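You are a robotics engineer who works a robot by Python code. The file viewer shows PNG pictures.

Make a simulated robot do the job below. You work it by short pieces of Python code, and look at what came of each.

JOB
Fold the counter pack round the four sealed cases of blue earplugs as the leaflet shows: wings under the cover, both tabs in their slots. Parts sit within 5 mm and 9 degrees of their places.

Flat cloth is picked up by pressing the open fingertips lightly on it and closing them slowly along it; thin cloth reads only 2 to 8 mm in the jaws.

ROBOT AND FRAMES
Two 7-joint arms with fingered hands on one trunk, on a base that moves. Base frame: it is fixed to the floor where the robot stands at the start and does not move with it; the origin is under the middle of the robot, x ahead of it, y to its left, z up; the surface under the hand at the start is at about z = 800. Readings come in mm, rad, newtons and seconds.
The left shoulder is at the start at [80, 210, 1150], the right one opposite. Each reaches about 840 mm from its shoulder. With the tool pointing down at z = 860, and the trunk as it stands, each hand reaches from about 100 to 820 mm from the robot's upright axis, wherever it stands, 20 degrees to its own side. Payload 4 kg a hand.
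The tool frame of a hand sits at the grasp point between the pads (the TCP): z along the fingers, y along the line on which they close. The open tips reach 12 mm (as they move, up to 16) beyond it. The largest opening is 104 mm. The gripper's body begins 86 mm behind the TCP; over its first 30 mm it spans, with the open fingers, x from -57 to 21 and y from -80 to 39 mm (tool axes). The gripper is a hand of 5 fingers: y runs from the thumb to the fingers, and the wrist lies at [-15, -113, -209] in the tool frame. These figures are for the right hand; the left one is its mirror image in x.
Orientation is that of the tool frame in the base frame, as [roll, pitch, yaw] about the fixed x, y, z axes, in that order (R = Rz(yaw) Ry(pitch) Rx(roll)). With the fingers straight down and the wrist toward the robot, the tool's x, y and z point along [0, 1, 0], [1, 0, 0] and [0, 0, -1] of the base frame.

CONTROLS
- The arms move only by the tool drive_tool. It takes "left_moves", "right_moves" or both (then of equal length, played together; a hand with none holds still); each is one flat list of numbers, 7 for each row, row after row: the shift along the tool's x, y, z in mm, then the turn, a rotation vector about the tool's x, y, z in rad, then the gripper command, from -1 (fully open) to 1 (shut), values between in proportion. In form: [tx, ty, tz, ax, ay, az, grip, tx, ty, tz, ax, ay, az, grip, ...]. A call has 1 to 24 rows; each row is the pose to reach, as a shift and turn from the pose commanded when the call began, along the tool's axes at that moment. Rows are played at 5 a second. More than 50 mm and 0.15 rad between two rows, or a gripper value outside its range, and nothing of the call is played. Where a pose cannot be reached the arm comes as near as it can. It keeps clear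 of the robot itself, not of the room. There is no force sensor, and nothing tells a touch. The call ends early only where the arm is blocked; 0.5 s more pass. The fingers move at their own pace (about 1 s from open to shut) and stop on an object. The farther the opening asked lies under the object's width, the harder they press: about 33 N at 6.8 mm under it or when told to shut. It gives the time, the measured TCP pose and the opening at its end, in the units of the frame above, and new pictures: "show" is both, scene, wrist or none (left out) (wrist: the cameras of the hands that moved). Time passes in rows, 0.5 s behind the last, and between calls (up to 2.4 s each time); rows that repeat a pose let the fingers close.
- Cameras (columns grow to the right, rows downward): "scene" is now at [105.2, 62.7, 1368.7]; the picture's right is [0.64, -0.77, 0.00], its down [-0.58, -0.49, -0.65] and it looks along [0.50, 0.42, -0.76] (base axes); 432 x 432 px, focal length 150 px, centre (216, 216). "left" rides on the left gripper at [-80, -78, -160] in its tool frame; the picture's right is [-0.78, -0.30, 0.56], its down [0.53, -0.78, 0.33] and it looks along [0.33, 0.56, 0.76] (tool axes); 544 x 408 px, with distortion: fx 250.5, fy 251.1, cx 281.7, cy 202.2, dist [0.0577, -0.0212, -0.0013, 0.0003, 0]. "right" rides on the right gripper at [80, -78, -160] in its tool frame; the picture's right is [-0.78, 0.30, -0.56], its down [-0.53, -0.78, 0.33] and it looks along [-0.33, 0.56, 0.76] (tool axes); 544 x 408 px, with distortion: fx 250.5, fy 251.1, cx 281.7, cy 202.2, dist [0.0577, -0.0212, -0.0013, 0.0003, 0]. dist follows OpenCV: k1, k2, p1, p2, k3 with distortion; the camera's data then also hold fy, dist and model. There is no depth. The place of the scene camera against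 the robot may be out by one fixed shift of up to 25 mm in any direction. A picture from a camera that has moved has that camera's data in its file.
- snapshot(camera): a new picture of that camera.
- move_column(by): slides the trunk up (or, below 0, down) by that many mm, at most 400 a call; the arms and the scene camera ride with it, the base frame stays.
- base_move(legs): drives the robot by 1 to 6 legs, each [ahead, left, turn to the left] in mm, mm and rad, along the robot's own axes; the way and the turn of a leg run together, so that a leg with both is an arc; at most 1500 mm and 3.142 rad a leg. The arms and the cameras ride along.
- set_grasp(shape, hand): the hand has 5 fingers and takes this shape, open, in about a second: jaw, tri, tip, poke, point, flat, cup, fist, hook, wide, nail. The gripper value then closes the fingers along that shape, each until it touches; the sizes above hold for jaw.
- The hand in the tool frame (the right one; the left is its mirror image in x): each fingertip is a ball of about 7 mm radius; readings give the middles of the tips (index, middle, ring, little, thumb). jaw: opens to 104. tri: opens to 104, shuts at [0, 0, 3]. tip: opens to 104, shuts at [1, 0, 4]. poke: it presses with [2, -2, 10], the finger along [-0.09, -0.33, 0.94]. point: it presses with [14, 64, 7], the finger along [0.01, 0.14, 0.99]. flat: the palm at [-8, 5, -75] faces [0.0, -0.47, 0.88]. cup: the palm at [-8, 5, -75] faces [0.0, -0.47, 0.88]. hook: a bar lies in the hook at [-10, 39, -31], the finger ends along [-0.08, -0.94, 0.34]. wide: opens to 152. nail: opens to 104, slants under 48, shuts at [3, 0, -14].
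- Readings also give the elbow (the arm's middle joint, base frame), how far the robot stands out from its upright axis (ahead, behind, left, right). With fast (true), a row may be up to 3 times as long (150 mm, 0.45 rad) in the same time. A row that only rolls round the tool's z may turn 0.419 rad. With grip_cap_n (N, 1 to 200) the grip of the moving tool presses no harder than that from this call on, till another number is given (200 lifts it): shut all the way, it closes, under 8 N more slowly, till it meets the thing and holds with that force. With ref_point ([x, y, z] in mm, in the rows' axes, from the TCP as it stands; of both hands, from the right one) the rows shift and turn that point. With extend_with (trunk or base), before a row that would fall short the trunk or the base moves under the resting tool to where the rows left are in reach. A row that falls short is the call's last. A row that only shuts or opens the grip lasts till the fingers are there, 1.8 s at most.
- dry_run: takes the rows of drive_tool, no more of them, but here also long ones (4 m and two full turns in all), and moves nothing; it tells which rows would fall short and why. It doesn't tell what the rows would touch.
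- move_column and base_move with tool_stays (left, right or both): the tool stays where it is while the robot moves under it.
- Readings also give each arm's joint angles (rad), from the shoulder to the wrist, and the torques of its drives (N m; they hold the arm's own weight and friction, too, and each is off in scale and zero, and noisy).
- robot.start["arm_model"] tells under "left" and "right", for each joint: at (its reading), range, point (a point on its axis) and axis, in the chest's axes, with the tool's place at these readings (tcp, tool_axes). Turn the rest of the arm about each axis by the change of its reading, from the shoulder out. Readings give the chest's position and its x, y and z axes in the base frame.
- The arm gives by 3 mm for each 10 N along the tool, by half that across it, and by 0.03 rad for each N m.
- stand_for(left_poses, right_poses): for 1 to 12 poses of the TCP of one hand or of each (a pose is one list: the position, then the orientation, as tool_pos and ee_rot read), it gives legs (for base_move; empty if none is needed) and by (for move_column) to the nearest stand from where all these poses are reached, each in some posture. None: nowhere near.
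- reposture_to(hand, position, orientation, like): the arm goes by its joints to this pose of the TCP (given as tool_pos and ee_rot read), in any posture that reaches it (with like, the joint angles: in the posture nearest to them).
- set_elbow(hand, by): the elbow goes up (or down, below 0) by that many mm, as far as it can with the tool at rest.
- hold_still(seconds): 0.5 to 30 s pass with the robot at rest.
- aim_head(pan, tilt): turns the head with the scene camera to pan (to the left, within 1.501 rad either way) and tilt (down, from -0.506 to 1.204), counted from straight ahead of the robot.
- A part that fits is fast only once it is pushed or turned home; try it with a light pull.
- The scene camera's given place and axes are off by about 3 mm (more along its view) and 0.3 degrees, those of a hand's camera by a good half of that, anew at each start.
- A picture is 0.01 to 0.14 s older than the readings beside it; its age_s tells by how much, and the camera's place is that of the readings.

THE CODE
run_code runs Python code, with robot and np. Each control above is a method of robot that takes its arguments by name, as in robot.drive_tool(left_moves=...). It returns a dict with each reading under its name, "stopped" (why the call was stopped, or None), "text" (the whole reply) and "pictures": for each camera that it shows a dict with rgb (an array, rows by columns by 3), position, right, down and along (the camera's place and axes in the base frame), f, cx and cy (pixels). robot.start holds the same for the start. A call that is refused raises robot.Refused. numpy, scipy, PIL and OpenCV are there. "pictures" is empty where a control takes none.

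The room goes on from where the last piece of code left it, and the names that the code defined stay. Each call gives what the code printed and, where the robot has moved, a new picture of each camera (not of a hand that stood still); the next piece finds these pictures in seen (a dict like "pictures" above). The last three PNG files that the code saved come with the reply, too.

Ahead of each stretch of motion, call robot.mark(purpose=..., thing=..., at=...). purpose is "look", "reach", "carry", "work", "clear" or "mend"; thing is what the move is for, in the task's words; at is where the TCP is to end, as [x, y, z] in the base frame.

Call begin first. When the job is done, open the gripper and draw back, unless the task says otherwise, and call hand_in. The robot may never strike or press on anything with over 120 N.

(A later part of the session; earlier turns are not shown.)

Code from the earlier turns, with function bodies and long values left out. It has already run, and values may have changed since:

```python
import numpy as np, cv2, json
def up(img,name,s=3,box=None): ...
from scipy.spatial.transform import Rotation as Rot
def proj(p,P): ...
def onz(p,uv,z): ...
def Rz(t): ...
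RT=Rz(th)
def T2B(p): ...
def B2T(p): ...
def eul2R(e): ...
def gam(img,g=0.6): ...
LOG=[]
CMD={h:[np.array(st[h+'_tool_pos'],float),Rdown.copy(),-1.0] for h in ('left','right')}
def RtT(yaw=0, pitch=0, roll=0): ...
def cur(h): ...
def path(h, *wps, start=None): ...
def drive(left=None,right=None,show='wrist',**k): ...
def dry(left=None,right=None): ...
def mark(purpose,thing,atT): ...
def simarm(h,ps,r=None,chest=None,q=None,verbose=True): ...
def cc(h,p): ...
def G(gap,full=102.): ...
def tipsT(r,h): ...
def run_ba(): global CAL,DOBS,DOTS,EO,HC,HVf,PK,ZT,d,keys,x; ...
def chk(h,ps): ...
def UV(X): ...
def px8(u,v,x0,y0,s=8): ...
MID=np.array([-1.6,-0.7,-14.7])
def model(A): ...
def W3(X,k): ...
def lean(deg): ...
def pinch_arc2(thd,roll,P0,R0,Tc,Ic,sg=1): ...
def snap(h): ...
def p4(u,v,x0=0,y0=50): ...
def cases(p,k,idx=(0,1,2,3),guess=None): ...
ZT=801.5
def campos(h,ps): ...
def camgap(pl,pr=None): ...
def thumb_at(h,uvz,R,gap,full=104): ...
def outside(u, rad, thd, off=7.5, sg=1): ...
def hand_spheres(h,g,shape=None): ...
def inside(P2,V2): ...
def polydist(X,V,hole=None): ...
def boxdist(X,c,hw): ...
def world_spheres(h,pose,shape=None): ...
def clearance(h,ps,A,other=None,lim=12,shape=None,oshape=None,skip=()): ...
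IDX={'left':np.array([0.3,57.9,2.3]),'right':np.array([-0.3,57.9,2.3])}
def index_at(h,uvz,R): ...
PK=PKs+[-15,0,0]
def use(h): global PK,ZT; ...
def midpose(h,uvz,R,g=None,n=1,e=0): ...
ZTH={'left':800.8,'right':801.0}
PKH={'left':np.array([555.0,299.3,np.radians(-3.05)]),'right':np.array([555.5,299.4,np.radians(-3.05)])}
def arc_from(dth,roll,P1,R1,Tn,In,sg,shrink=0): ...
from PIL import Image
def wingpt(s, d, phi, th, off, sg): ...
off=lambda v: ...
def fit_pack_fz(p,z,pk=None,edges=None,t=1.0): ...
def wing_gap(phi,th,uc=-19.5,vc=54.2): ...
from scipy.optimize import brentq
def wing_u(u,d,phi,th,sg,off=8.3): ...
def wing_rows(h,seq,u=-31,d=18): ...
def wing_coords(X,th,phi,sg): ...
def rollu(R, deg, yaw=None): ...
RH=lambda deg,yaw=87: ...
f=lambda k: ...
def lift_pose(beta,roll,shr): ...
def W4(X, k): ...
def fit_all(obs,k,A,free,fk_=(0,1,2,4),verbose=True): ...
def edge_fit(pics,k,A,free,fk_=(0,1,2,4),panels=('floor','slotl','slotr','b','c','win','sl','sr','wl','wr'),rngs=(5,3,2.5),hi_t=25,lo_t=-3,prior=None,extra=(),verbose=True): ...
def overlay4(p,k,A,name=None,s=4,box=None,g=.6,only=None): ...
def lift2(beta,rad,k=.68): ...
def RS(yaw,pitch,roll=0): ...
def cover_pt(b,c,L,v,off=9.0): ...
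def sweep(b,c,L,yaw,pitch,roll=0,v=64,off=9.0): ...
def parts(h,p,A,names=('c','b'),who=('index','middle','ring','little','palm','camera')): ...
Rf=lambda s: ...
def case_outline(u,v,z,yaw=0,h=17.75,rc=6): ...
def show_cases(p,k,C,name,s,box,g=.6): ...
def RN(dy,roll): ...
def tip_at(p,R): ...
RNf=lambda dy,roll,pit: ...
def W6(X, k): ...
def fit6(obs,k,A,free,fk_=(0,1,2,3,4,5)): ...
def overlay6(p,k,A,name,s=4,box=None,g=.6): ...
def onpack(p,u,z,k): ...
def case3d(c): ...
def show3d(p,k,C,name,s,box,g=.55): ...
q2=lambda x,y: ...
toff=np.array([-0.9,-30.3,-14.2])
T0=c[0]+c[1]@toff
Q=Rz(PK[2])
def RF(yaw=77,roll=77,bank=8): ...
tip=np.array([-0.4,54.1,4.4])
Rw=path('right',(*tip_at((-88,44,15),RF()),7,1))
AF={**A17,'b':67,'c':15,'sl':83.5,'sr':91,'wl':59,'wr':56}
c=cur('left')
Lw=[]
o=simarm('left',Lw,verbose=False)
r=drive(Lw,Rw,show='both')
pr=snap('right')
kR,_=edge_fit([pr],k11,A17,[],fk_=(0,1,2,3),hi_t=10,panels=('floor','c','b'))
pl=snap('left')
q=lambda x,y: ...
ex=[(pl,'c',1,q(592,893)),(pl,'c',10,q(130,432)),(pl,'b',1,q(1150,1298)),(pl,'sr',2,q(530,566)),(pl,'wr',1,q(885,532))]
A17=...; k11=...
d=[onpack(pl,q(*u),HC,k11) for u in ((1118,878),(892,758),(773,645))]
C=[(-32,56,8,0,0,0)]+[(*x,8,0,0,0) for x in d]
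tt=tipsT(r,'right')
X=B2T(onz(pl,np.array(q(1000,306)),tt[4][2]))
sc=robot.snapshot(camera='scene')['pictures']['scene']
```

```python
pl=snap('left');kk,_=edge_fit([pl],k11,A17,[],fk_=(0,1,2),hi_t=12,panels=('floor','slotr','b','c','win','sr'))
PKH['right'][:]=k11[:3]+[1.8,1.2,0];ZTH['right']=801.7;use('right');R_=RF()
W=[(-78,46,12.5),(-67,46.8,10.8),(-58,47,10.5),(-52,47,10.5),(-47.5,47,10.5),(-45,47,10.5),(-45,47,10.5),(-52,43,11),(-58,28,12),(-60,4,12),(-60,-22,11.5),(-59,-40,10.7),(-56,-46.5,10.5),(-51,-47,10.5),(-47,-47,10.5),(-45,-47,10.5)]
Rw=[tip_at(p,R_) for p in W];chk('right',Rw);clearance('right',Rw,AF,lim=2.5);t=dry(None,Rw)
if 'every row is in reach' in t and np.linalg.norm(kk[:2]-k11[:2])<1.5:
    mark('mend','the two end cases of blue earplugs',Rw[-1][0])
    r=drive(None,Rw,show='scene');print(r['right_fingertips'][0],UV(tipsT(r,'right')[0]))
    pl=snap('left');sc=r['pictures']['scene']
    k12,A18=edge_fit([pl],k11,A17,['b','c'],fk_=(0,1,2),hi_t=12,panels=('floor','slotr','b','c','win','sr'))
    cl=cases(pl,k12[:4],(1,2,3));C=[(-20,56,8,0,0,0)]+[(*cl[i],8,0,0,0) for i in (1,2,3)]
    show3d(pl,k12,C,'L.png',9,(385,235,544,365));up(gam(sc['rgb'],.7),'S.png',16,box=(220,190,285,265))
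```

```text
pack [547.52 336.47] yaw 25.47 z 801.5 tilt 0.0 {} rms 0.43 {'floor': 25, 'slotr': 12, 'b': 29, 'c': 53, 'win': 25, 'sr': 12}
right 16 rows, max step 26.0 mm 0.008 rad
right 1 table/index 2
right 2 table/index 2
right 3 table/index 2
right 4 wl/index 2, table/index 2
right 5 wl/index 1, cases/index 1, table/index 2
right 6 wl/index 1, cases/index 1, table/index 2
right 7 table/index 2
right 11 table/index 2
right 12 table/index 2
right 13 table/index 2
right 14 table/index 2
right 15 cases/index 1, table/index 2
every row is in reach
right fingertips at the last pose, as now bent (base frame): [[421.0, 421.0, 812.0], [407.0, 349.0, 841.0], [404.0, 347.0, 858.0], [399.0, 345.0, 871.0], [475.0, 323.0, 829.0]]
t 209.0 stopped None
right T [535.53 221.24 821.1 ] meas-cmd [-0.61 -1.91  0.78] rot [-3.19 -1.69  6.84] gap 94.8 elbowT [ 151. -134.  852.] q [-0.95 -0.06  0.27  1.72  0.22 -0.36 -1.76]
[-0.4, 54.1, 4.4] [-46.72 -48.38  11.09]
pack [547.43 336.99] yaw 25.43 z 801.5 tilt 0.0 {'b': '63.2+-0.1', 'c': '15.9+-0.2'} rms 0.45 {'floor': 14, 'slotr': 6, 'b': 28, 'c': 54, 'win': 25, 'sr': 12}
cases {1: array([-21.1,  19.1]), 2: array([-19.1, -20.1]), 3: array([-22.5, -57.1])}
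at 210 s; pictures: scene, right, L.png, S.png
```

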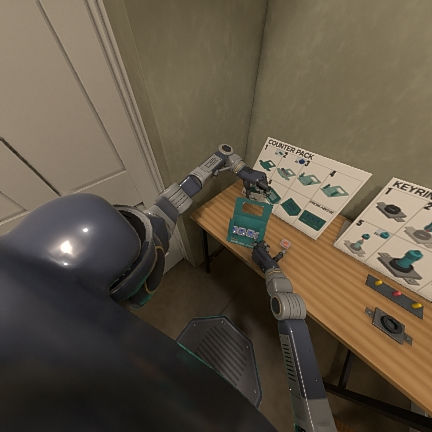

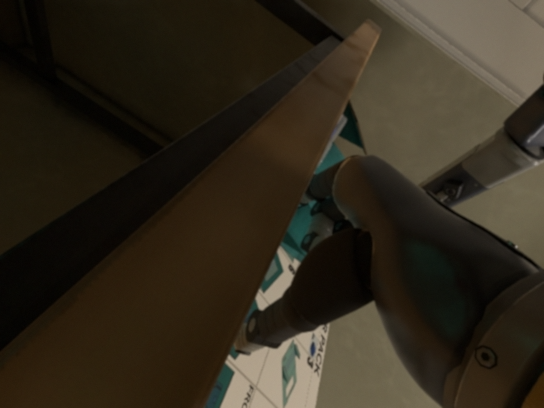

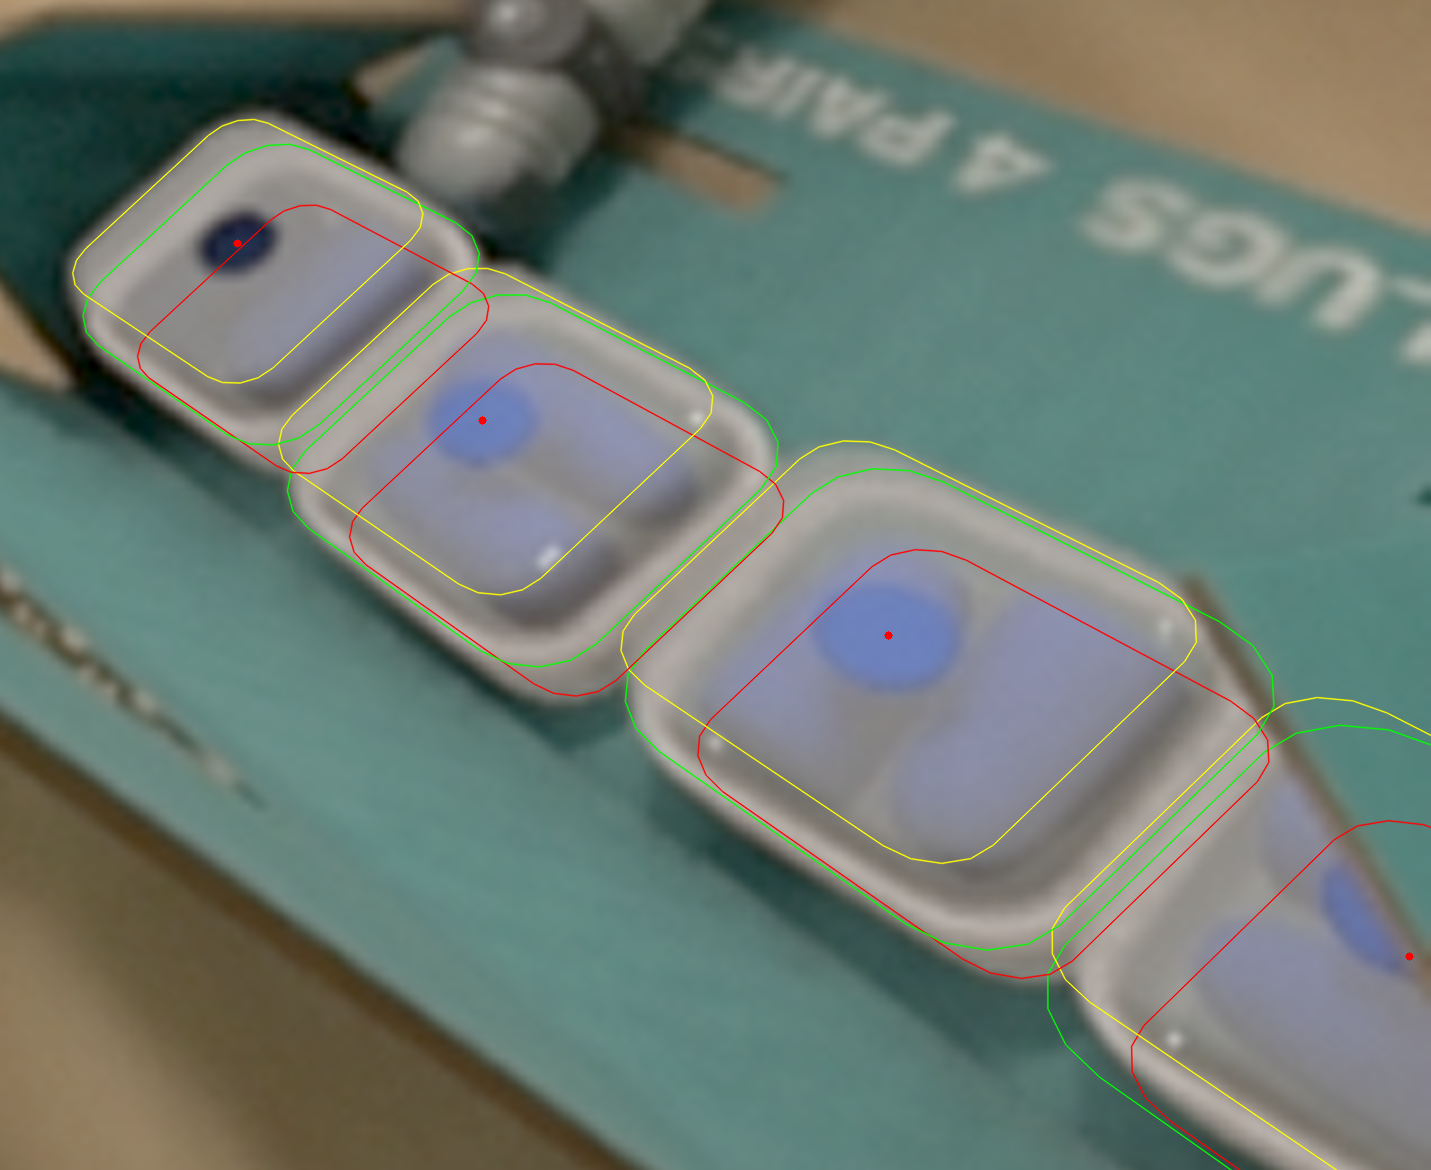

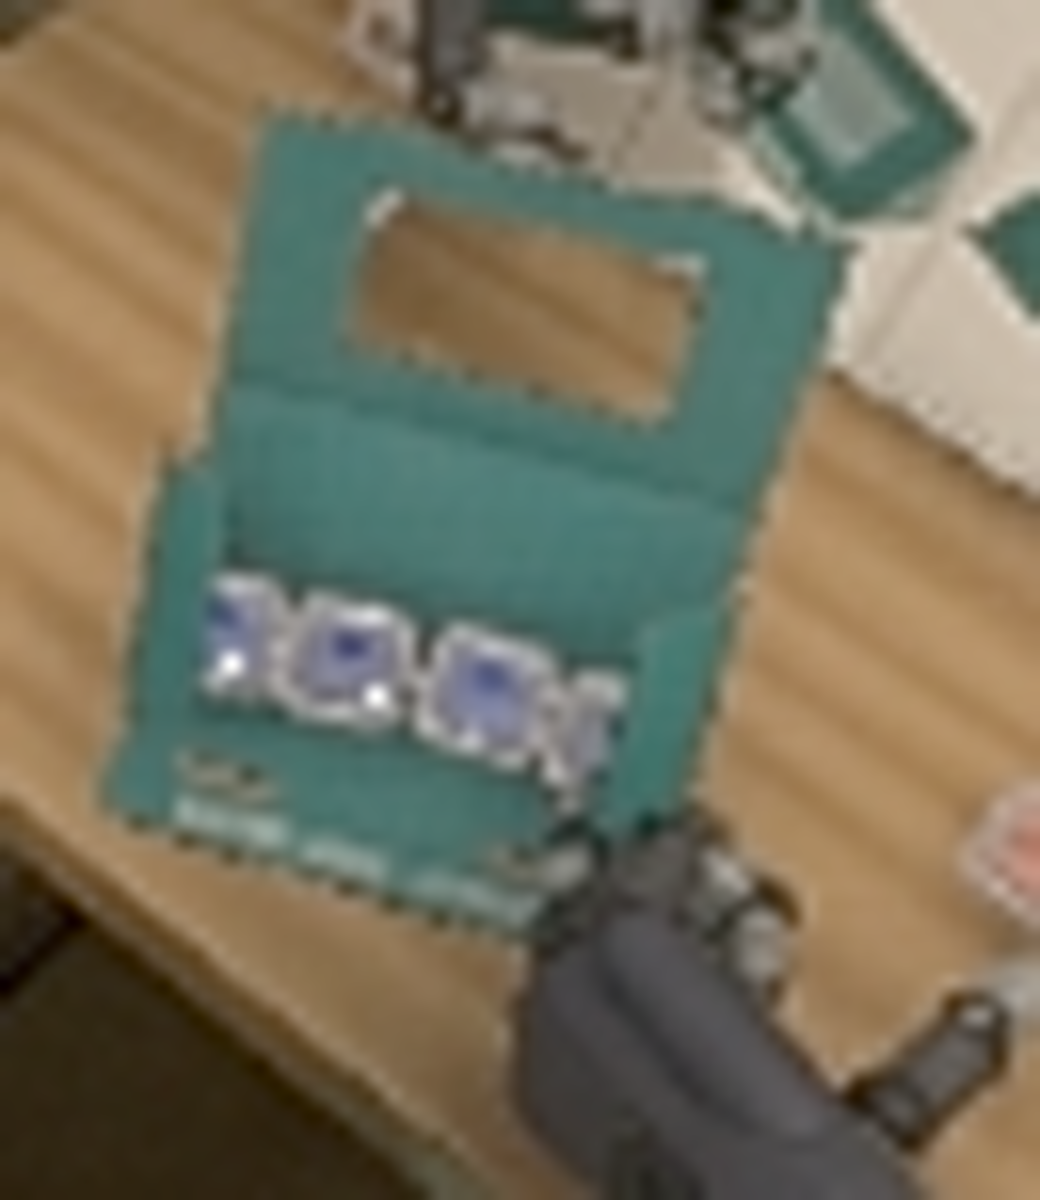

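```python
PKH['left'][:]=k12[:3];ZTH['left']=801.4;PKH['right'][:]=k12[:3]+[3.3,2.2,0];ZTH['right']=801.7
AF={**A18,'sl':83.5,'sr':90.5,'wl':59,'wr':56}
use('right');AX=np.array([0,-.18,.98])
def Rtilt(tau,yaw=85,bank=8):
    f=lambda ro:(lambda a:np.degrees(np.arctan2(-a[2],a[0])))(Rz(-PK[2])@RF(yaw,ro,bank)@AX)-tau
    return RF(yaw,brentq(f,20,100),bank)
def edge_pt(b,c,L=87.6):
    b,g=np.radians(b),np.radians(b+c);return np.array([64*np.cos(b)+L*np.cos(g),1+64*np.sin(b)+L*np.sin(g)])
def plate(b,c,tau,d=12,gap=7.0,v=-3,**k):
    t=np.radians(tau);P=edge_pt(b,c)+gap*np.array([np.sin(t),np.cos(t)])+d*np.array([np.cos(t),-np.sin(t)]);return tip_at((P[0],v,P[1]),Rtilt(tau,**k))
c=cur('right');t0=UV(c[0]+c[1]@tip);print(t0)
pre=plate(63,16,27,gap=13);pt=UV(pre[0]+pre[1]@tip);print(pt)
Rw=[tip_at(t0+[2,0,0],c[1]),tip_at(t0+[2,0,0],c[1]),tip_at(t0+[-6,3,.5],c[1]),tip_at((-62,-36,17),RF(78,76)),tip_at((-64,-26,42),RF(79,74)),tip_at((-55,-16,78),RF(81,71)),tip_at((-38,-9,114),RF(82,69)),tip_at((-14,-5,143),RF(83,67)),tip_at((14,-3,160),RF(84,65)),tip_at((40,-3,163),pre[1]),tip_at((pt[0]-4,-3,pt[2]+4),pre[1]),pre]
use('left');c=cur('left');print('left tips',UV(tipsT(LOG[-2],'left'))[[0,4]].round());RB=RtT(np.degrees(PK[2])-90,0)
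rv=Rot.from_matrix(c[1].T@RB).as_rotvec();Rf=lambda s:c[1]@Rot.from_rotvec(rv*s).as_matrix();m0=UV(c[0]+c[1]@MID);print(m0,np.linalg.norm(rv))
Lw=[midpose('left',p,Rf(s),c[2])[:3] for p,s in ((m0+[5,2,0],.04),(m0+[14,7,-4],.14),((88,4,134),.28),((93,8,116),.44),((94,10,97),.6),((92,10,80),.76),((89,9,67),.89),((86,8,59),.97),((85,8,56),1))]
chk('left',Lw);chk('right',Rw)
use('left');clearance('left',Lw,AF,other=Rw,lim=12);use('right');clearance('right',Rw[2:],AF,other=Lw[2:],lim=7)
t=dry(Lw,Rw);simarm('left',Lw);o=simarm('right',Rw)
PL=[(63.5,17,27),(67,21,26),(71,26,23),(75,31,19),(79,36,16),(83,42,14),(85,50,13),(86.5,59,13),(87,68,13),(87.5,77,13)]
pp=[plate(*x) for x in PL]+[tip_at(cover_pt(89,cc_,79,-3),Rtilt(14)) for cc_ in (90,105,120,135)]
simarm('right',pp,q=o[-1][0]);X,rad,nm=world_spheres('right',pp[-1]);print('camera at the end',X[-4].round(),X[-1].round(),'low',np.where(X[:,0]>425-rad,X[:,2]-ZT-rad,999)[4:].min())
```

```text
[-46.81 -47.36  10.5 ]
[ 62.36  -3.   150.15]
left tips [[ 55. -33. 170.]
 [ 75.  14. 137.]]
[ 65.26  -9.18 152.61] 0.7324987638286898
left 9 rows, max step 20.2 mm 0.117 rad
right 12 rows, max step 40.9 mm 0.059 rad
right 0 table/index 2
right 7 hand/index 15
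right 8 c/index 6, hand/index -4
right 9 c/index 4, hand/index -8
every row is in reach
left fingertips at the last pose, as now bent (base frame): [[499.0, 527.0, 856.0], [483.0, 559.0, 890.0], [493.0, 572.0, 899.0], [501.0, 581.0, 905.0], [458.0, 572.0, 858.0]]
right fingertips at the last pose, as now bent (base frame): [[470.0, 528.0, 952.0], [471.0, 461.0, 992.0], [471.0, 461.0, 1010.0], [470.0, 461.0, 1023.0], [538.0, 439.0, 969.0]]
left 0 q [ 0.61  1.2  -0.9   0.61  2.05 -1.77 -1.6 ] err 0.0 elb [ 327.  504. 1029.] wr [ 621.  563. 1053.]
left 2 q [ 0.64  1.22 -0.95  0.65  1.96 -1.68 -1.54] err 0.0 elb [ 323.  511. 1035.] wr [ 618.  564. 1063.]
left 4 q [ 0.7   1.18 -1.05  0.81  1.82 -1.51 -1.4 ] err 0.0 elb [ 307.  521. 1026.] wr [ 605.  543. 1059.]
left 6 q [ 0.75  1.15 -1.16  0.98  1.66 -1.37 -1.19] err 0.0 elb [ 295.  528. 1020.] wr [ 593.  506. 1055.]
left 8 q [ 0.76  1.15 -1.2   1.04  1.59 -1.33 -1.1 ] err 0.0 elb [ 291.  529. 1019.] wr [ 587.  490. 1052.]
right 0 q [-0.95 -0.03  0.27  1.7   0.22 -0.37 -1.76] err 0.0 elb [ 153. -129.  850.] wr [365.  79. 897.]
right 3 q [-0.96 -0.07  0.23  1.76  0.11 -0.4  -1.64] err 0.0 elb [ 149. -138.  851.] wr [348.  80. 907.]
right 6 q [-0.92  0.26  0.26  1.87  0.16 -0.95 -1.68] err 0.0 elb [198. -53. 854.] wr [ 381.  110. 1028.]
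right 9 q [-0.81  0.68  0.28  1.57  0.22 -1.2  -1.77] err 0.0 elb [274.  34. 903.] wr [ 470.  149. 1100.]
right 11 q [-0.78  0.71  0.28  1.47  0.24 -1.13 -1.81] err 0.0 elb [282.  37. 908.] wr [ 490.  159. 1087.]
right 0 q [-0.79  0.68  0.28  1.49  0.24 -1.13 -1.81] err 0.0 elb [277.  33. 904.] wr [ 485.  156. 1082.]
right 3 q [-0.85  0.47  0.27  1.74  0.26 -1.04 -1.82] err 0.0 elb [236.  -7. 872.] wr [ 428.  127. 1061.]
right 6 q [-0.91  0.22  0.26  1.9   0.27 -0.86 -1.83] err 0.0 elb [192. -64. 852.] wr [ 377.  100. 1022.]
right 9 q [-0.95  0.06  0.24  1.91  0.26 -0.71 -1.8 ] err 0.0 elb [ 168. -104.  848.] wr [354.  89. 984.]
right 12 q [-0.96 -0.02  0.23  1.79  0.32 -0.52 -1.84] err 0.0 elb [ 156. -125.  849.] wr [352.  88. 929.]
right 13 q [-0.95  0.    0.25  1.71  0.38 -0.47 -1.92] err 0.0 elb [ 158. -120.  849.] wr [361.  93. 911.]
camera at the end [367. 108. 802.] [374. 119. 845.] low 12.52212362756859
at 212 s; pictures: scene
```

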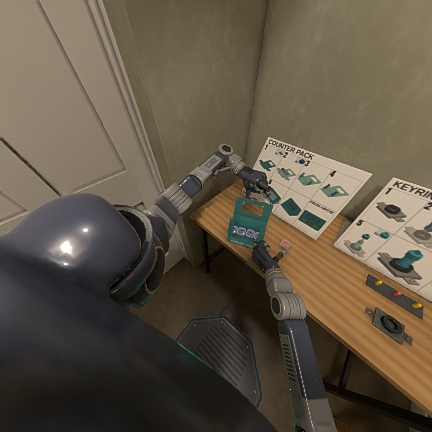

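```python
import inspect
print(MID, IDX, tip)
use('right')
for p in Rw: print(UV(p[0]+p[1]@tip).round(1), p[2])
use('left')
for p in Lw: print(UV(p[0]).round(1), p[2])
print(RB)
```

```text
[ -1.6  -0.7 -14.7] {'left': array([ 0.3, 57.9,  2.3]), 'right': array([-0.3, 57.9,  2.3])} [-0.4 54.1  4.4]
[-44.8 -47.4  10.5] -1.0
[-44.8 -47.4  10.5] -1.0
[-52.8 -44.4  11. ] -1.0
[-62. -36.  17.] -1.0
[-64. -26.  42.] -1.0
[-55. -16.  78.] -1.0
[-38.  -9. 114.] -1.0
[-14.  -5. 143.] -1.0
[ 14.  -3. 160.] -1.0
[ 40.  -3. 163.] -1.0
[ 58.4  -3.  154.2] -1.0
[ 62.4  -3.  150.2] -1.0
[ 68.3 -15.8 140.8] 0.11538461538461542
[ 77.8 -10.2 136.2] 0.11538461538461542
[ 87.2  -3.  121. ] 0.11538461538461542
[ 92.9   2.3 102.3] 0.11538461538461542
[94.5  5.6 82.9] 0.11538461538461542
[93.   7.1 65.5] 0.11538461538461542
[90.3  7.3 52.4] 0.11538461538461542
[87.5  7.  44.3] 0.11538461538461542
[86.6  7.3 41.3] 0.11538461538461542
[[ 0.9   0.43  0.  ]
 [ 0.43 -0.9   0.  ]
 [ 0.    0.   -1.  ]]
at 212 s; pictures: none, as the robot has not moved
```

```python
pl=snap('left');ps_=robot.snapshot(camera='scene')['pictures']['scene'];pr=snap('right')
use('left')
k13,A13=edge_fit([pl],k12,AF,['b','c'],fk_=(0,1,2),hi_t=12)
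overlay4(pl,k13,A13,'/tmp/a.png',s=2)
Image.fromarray(cv2.resize(gam(ps_['rgb'],.7),None,fx=2,fy=2,interpolation=cv2.INTER_CUBIC)).save('/tmp/b.png')
Image.fromarray(cv2.resize(gam(pr['rgb'],.6),None,fx=2,fy=2,interpolation=cv2.INTER_CUBIC)).save('/tmp/c.png')
```

```text
pack [547.31 337.52] yaw 25.44 z 801.5 tilt 0.0 {'b': '63.5+-0.1', 'c': '15.6+-0.2'} rms 0.41 {'floor': 13, 'slotr': 6, 'b': 32, 'c': 53, 'win': 25, 'sr': 12, 'wr': 15}
at 215 s; pictures: a.png, b.png, c.png
```

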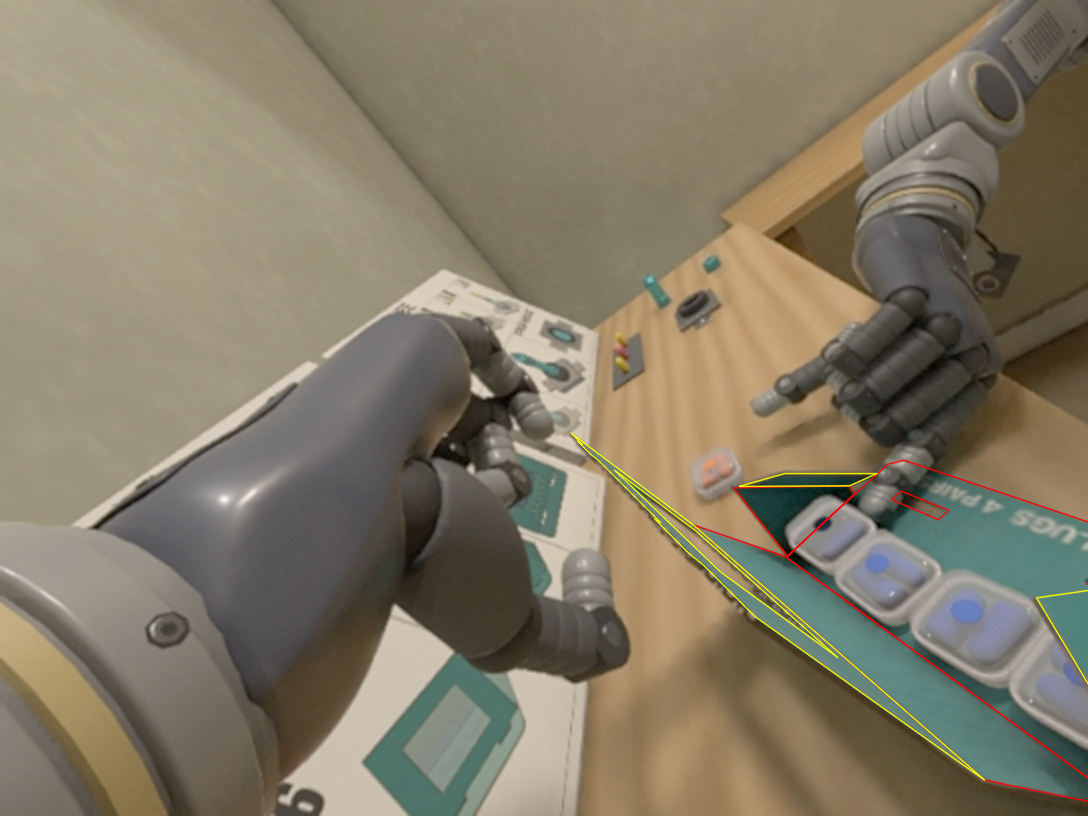

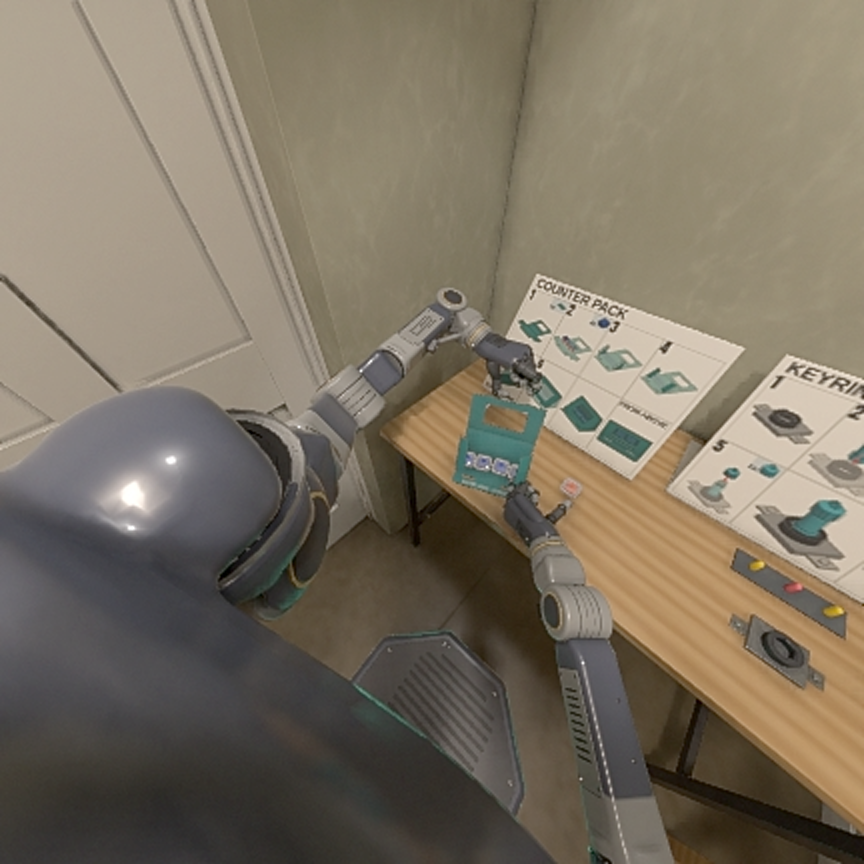

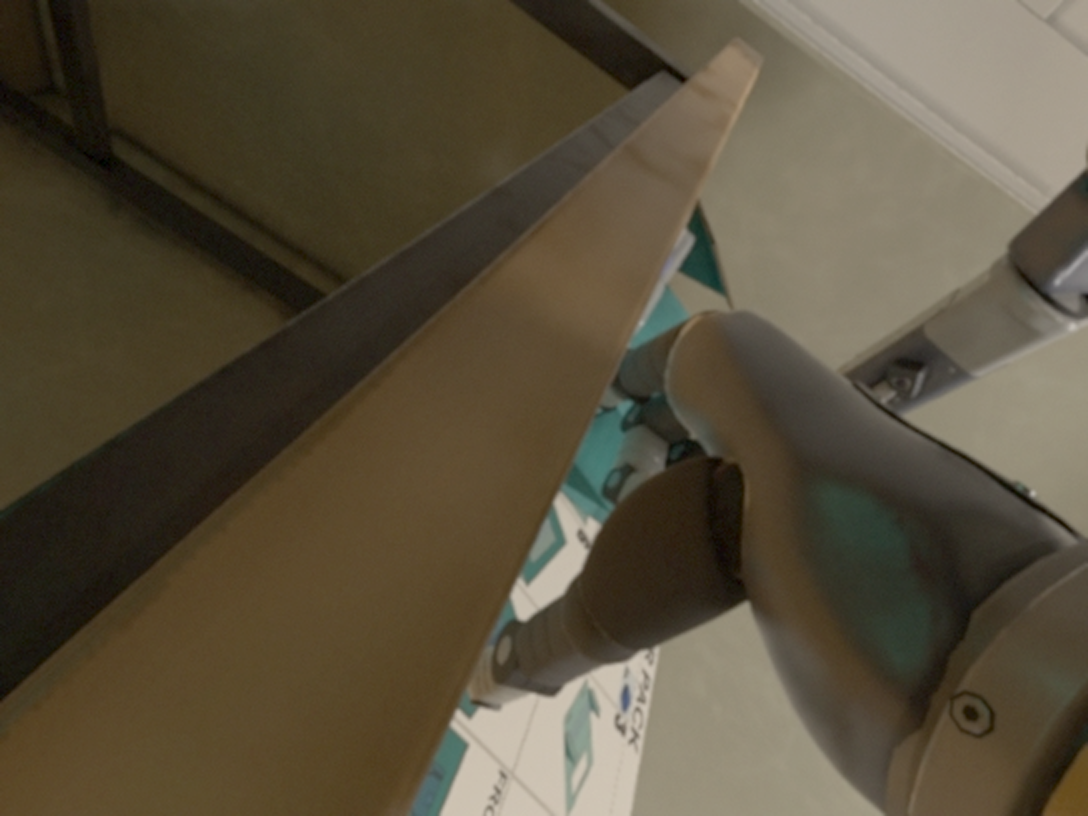

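```python
AF.update(b=A13['b'],c=A13['c'])
print(PL)
def handgap(pl_,pr_):
    X,rad,nm=world_spheres('left',pl_);Y,rad2,nm2=world_spheres('right',pr_)
    D=np.linalg.norm(X[:,None]-Y[None],axis=2)-rad2[None]-rad[:,None];i,j=np.unravel_index(np.argmin(D),D.shape);return round(D[i,j]),nm[i],nm2[j]
use('right');PR=[plate(*x) for x in PL]
for cand in [(85,8,56),(105,8,56),(115,8,50),(100,40,50),(90,60,50),(70,70,50),(110,30,45)]:
    use('left');P_=midpose('left',cand,RB,G(46,104))[:3]
    print(cand,[handgap(P_,q) for q in Rw[-3:]+PR[:3]])
    clearance('left',[P_],AF,other=[Rw[-1]])
```

```text
[(63.5, 17, 27), (67, 21, 26), (71, 26, 23), (75, 31, 19), (79, 36, 16), (83, 42, 14), (85, 50, 13), (86.5, 59, 13), (87, 68, 13), (87.5, 77, 13)]
(85, 8, 56) [(15, 'palm', 'index'), (-4, 'palm', 'index'), (-8, 'palm', 'index'), (-3, 'palm', 'index'), (11, 'palm', 'index'), (29, 'palm', 'index')]
left 0 hand/palm -8
(105, 8, 56) [(34, 'palm', 'index'), (15, 'palm', 'index'), (11, 'palm', 'index'), (17, 'palm', 'index'), (31, 'palm', 'index'), (49, 'palm', 'index')]
left 0 hand/palm 11
(115, 8, 50) [(45, 'palm', 'index'), (25, 'palm', 'index'), (21, 'palm', 'index'), (26, 'palm', 'index'), (41, 'palm', 'index'), (59, 'palm', 'index')]
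left 0 hand/palm 21
(100, 40, 50) [(40, 'palm', 'index'), (21, 'palm', 'index'), (16, 'palm', 'index'), (19, 'palm', 'index'), (33, 'palm', 'index'), (50, 'palm', 'index')]
left 0 hand/palm 16
(90, 60, 50) [(42, 'palm', 'index'), (27, 'palm', 'index'), (23, 'index', 'index'), (22, 'index', 'index'), (34, 'index', 'index'), (48, 'index', 'index')]
left 0 hand/index 23
(70, 70, 50) [(38, 'palm', 'index'), (28, 'palm', 'index'), (26, 'index', 'index'), (23, 'index', 'index'), (28, 'index', 'index'), (38, 'index', 'index')]
left 0 c/palm 1
(110, 30, 45) [(48, 'palm', 'index'), (28, 'palm', 'index'), (23, 'palm', 'index'), (26, 'palm', 'index'), (41, 'palm', 'index'), (58, 'palm', 'index')]
left 0 hand/palm 23
at 215 s; pictures: none, as the robot has not moved
```

```python
use('left')
p0=cur('left');pe=midpose('left',(112,14,48),RB,G(46,104))[:3]
mid0=UV(p0[0]+p0[1]@MID);print(mid0)
from scipy.spatial.transform import Slerp
sl=Slerp([0,1],Rot.from_matrix([p0[1],RB]))
Lw=[]
n=9
for i in range(1,n+1):
    s=i/n;s=s*s*(3-2*s)
    c0=mid0;c1=np.array([112,-2,135.]);c2=np.array([112,14,48.])
    P=(1-s)**2*c0+2*s*(1-s)*c1+s*s*c2
    Lw.append(midpose('left',P,sl(s).as_matrix(),G(46,104))[:3])
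Lw=Lw+[Lw[-1]]*(len(Rw)-len(Lw))
chk('left',Lw);chk('right',Rw)
clearance('left',Lw,AF,other=Rw)
use('right');clearance('right',Rw,AF,other=Lw)
o=simarm('left',Lw);o=simarm('right',Rw)
dry(Lw,Rw)
```

```text
[ 65.26  -9.18 152.61]
left 12 rows, max step 21.8 mm 0.122 rad
right 12 rows, max step 40.9 mm 0.059 rad
left 10 hand/palm 24
left 11 hand/palm 20
right 0 wr/index 10, cases/index 1, table/index 2
right 1 wr/index 10, cases/index 1, table/index 2
right 2 wr/index 12, cases/index 9, table/index 2
right 3 table/index 8
right 9 c/index 12
right 10 c/index 6, hand/index 24
right 11 c/index 4, hand/index 20
left 0 q [ 0.61  1.19 -0.9   0.62  2.05 -1.77 -1.6 ] err 0.0 elb [ 327.  503. 1027.] wr [ 620.  561. 1051.]
left 3 q [ 0.64  1.23 -0.99  0.69  1.91 -1.61 -1.48] err 0.0 elb [ 324.  512. 1037.] wr [ 620.  551. 1070.]
left 6 q [ 0.68  1.2  -1.13  0.82  1.7  -1.39 -1.28] err 0.0 elb [ 313.  519. 1032.] wr [ 613.  519. 1055.]
left 9 q [ 0.69  1.18 -1.18  0.86  1.62 -1.33 -1.21] err 0.0 elb [ 309.  520. 1028.] wr [ 609.  507. 1044.]
left 11 q [ 0.69  1.18 -1.18  0.86  1.62 -1.33 -1.21] err 0.0 elb [ 309.  520. 1028.] wr [ 609.  507. 1044.]
right 0 q [-0.95 -0.03  0.27  1.7   0.22 -0.37 -1.76] err 0.0 elb [ 153. -129.  850.] wr [365.  79. 897.]
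right 3 q [-0.96 -0.07  0.23  1.76  0.11 -0.4  -1.64] err 0.0 elb [ 149. -138.  851.] wr [348.  80. 907.]
right 6 q [-0.92  0.26  0.26  1.87  0.16 -0.95 -1.68] err 0.0 elb [198. -53. 854.] wr [ 381.  110. 1028.]
right 9 q [-0.81  0.68  0.28  1.57  0.22 -1.2  -1.77] err 0.0 elb [274.  34. 903.] wr [ 470.  149. 1100.]
right 11 q [-0.78  0.71  0.28  1.47  0.24 -1.13 -1.81] err 0.0 elb [282.  37. 908.] wr [ 490.  159. 1087.]
every row is in reach
left fingertips at the last pose, as now bent (base frame): [[515.0, 550.0, 848.0], [499.0, 582.0, 882.0], [509.0, 595.0, 891.0], [517.0, 604.0, 896.0], [473.0, 594.0, 850.0]]
right fingertips at the last pose, as now bent (base frame): [[470.0, 528.0, 952.0], [471.0, 461.0, 992.0], [471.0, 461.0, 1010.0], [470.0, 461.0, 1023.0], [538.0, 439.0, 969.0]]
at 217 s; pictures: scene
```

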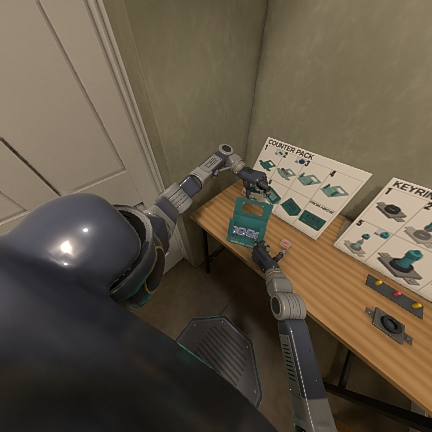

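```python
mark('reach','cover of the counter pack',Rw[-1][0])
r=drive(Lw,Rw,show='both')
pl=cc('left',r['pictures']['left']);pr=cc('right',r['pictures']['right'])
use('left')
k14,A14=edge_fit([pl],k13,AF,['b','c'],fk_=(0,1,2),hi_t=12)
overlay4(pl,k14,A14,'/tmp/a.png',s=2)
use('right');print(UV(tipsT(r,'right')).round(1))
kr=k14.copy();kr[:2]+=(3.3,2.2)
overlay4(pr,kr,A14,'/tmp/b.png',s=2)
```

```text
t 220.3 stopped None
left T [644.92 397.75 835.1 ] meas-cmd [ 0.61 -0.03  0.4 ] rot [-3.16  2.93  0.45] gap 45.8 elbowT [ 306.  523. 1029.] q [ 0.7   1.18 -1.2   0.89  1.64 -1.33 -1.2 ]
right T [621.05 310.5  960.6 ] meas-cmd [-2.09 -1.36 -0.47] rot [-0.22  2.22  2.15] gap 94.8 elbowT [271.  42. 910.] q [-0.85  0.7   0.37  1.49  0.22 -1.15 -1.85]
pack [548.38 337.83] yaw 25.81 z 801.5 tilt 0.0 {'b': '63.7+-0.1', 'c': '15.5+-0.1'} rms 0.34 {'floor': 16, 'slotr': 13, 'b': 20, 'c': 48, 'win': 48, 'sr': 11, 'wr': 11}
[[  59.8   -3.3  149.7]
 [  14.3  -52.1  188.6]
 [  14.8  -53.2  207.3]
 [  13.4  -52.3  220.3]
 [  47.7 -115.2  165.9]]
at 221 s; pictures: scene, right, left, a.png, b.png
```

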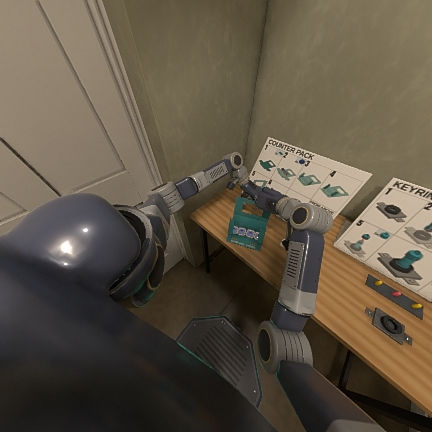

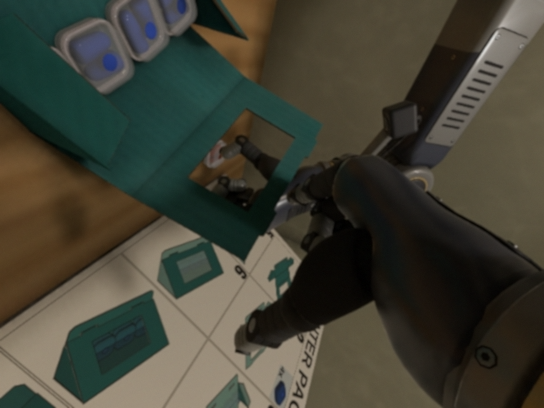

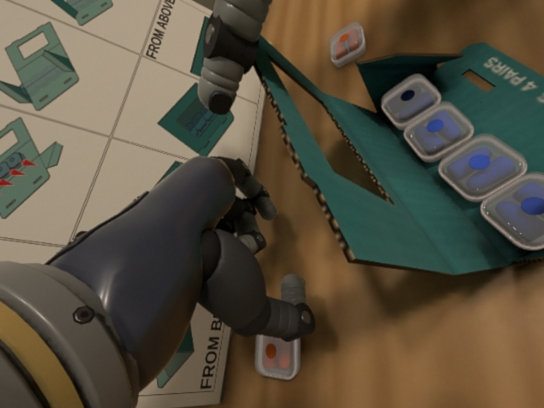

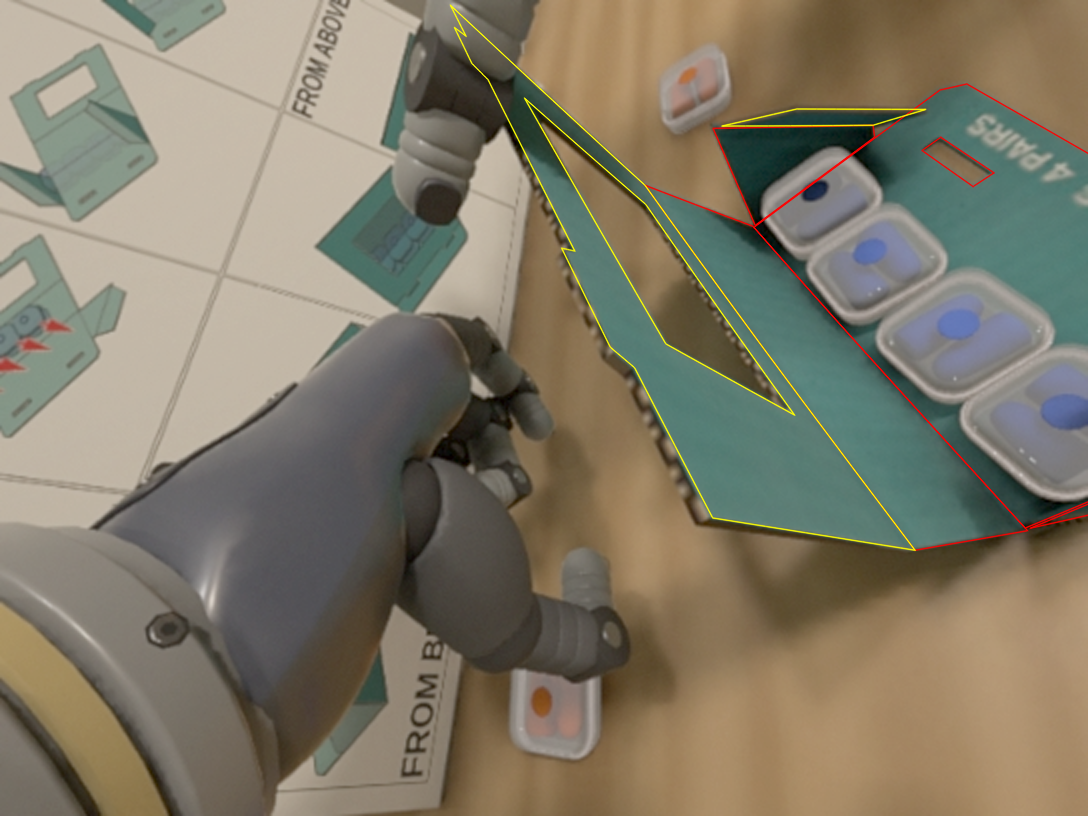

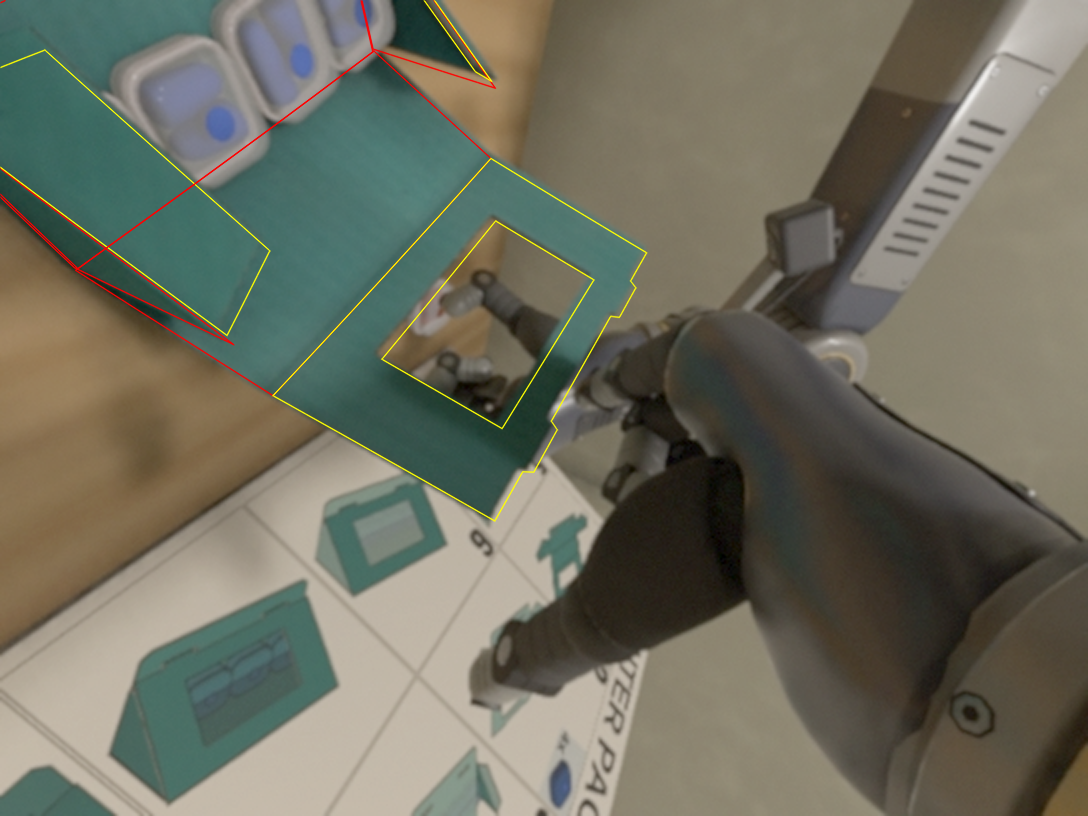

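```python
kr,Ar=edge_fit([pr],kr,A14,['b','c','wl','wr','sl','sr'],fk_=(0,1,2),hi_t=8)
kr2,Ar2=edge_fit([pr],kr,A14,[],fk_=(0,1,2),hi_t=8,panels=('b','c','win','floor'))
print([ (j['range']) for j in robot.start['arm_model']['right']['joints']] if 'joints' in robot.start['arm_model']['right'] else robot.start['arm_model']['right'])
use('left')
try:
    print(cases(pl,k14[:4],[0,1,2,3]))
except Exception as e: print(e)
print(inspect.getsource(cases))
```

```text
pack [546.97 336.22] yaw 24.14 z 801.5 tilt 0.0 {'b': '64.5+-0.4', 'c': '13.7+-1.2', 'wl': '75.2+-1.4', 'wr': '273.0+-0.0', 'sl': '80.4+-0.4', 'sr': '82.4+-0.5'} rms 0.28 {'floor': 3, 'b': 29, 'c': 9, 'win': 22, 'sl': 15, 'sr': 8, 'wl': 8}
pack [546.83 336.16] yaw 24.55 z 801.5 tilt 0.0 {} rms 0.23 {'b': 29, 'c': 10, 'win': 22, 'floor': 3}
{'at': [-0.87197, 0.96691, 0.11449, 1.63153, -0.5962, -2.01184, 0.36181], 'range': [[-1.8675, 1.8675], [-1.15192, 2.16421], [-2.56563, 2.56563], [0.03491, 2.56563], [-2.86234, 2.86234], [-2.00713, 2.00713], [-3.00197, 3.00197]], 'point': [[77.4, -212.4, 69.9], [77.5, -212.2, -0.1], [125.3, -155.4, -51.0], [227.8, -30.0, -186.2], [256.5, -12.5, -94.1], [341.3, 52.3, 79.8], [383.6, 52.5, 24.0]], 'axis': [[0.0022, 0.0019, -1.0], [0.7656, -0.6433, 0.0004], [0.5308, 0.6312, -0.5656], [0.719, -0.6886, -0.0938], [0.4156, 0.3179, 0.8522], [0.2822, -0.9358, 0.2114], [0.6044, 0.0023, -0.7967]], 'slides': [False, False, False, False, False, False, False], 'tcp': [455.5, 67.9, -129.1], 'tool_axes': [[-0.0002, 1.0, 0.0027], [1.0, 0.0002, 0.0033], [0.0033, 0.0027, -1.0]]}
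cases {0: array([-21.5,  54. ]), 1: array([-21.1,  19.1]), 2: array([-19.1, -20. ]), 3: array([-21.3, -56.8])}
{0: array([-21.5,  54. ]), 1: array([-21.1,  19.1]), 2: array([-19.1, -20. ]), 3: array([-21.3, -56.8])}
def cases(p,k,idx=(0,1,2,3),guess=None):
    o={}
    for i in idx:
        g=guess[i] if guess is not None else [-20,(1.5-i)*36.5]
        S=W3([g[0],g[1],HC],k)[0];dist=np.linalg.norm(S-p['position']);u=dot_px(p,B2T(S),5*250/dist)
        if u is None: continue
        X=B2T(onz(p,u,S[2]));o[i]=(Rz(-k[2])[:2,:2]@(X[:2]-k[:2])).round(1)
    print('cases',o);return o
at 221 s; pictures: none, as the robot has not moved
```

```python
def draw_hand(p,h,r,name,s=6,box=None,who=('index',),k=None,A=None,only=None,g=.6):
    im=cv2.resize(gam(p['rgb'],g),None,fx=s,fy=s,interpolation=cv2.INTER_CUBIC)
    pose=(B2T(np.array(r[h+'_tool_pos'])),RT.T@eul2R(r[h+'_ee_rot']),CMD[h][2])
    T=tipsT(r,h)
    for X in (T[0],T[4]):
        u=(proj(p,T2B(X)[None])[0]+.5)*s-.5;d=np.linalg.norm(T2B(X)-p['position'])
        cv2.circle(im,tuple(int(x) for x in u),int(7*250/d*s),(0,255,0),1,cv2.LINE_AA)
    if k is not None:
        for n,X in model(A).items():
            if only and n not in only: continue
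            Xs=np.concatenate([np.linspace(a,b,8) for a,b in zip(X,np.roll(X,-1,0))]);u=(proj(p,W4(Xs,k))+.5)*s-.5
            cv2.polylines(im,[np.round(np.clip(u,-9000,9000)*16).astype(np.int32)],False,(255,255,0) if n[0] in 'wc' else (255,0,0),1,cv2.LINE_AA,4)
    if box: im=im[box[1]*s:box[3]*s,box[0]*s:box[2]*s]
    Image.fromarray(im).save(name)
draw_hand(pl,'right',r,'/tmp/a.png',s=6,box=(170,0,340,170),k=k14,A=A14,only=('c',))
draw_hand(pr,'right',r,'/tmp/b.png',s=6,box=(210,110,380,280),k=kr2,A=A14,only=('c',))
print(r['right_fingertips'])
```

```text
[[-0.4, 54.1, 4.4], [-8.7, -3.3, -46.6], [-25.2, -6.9, -54.7], [-35.9, -7.9, -62.1], [0.4, -59.6, 2.0]]
at 221 s; pictures: a.png, b.png
```

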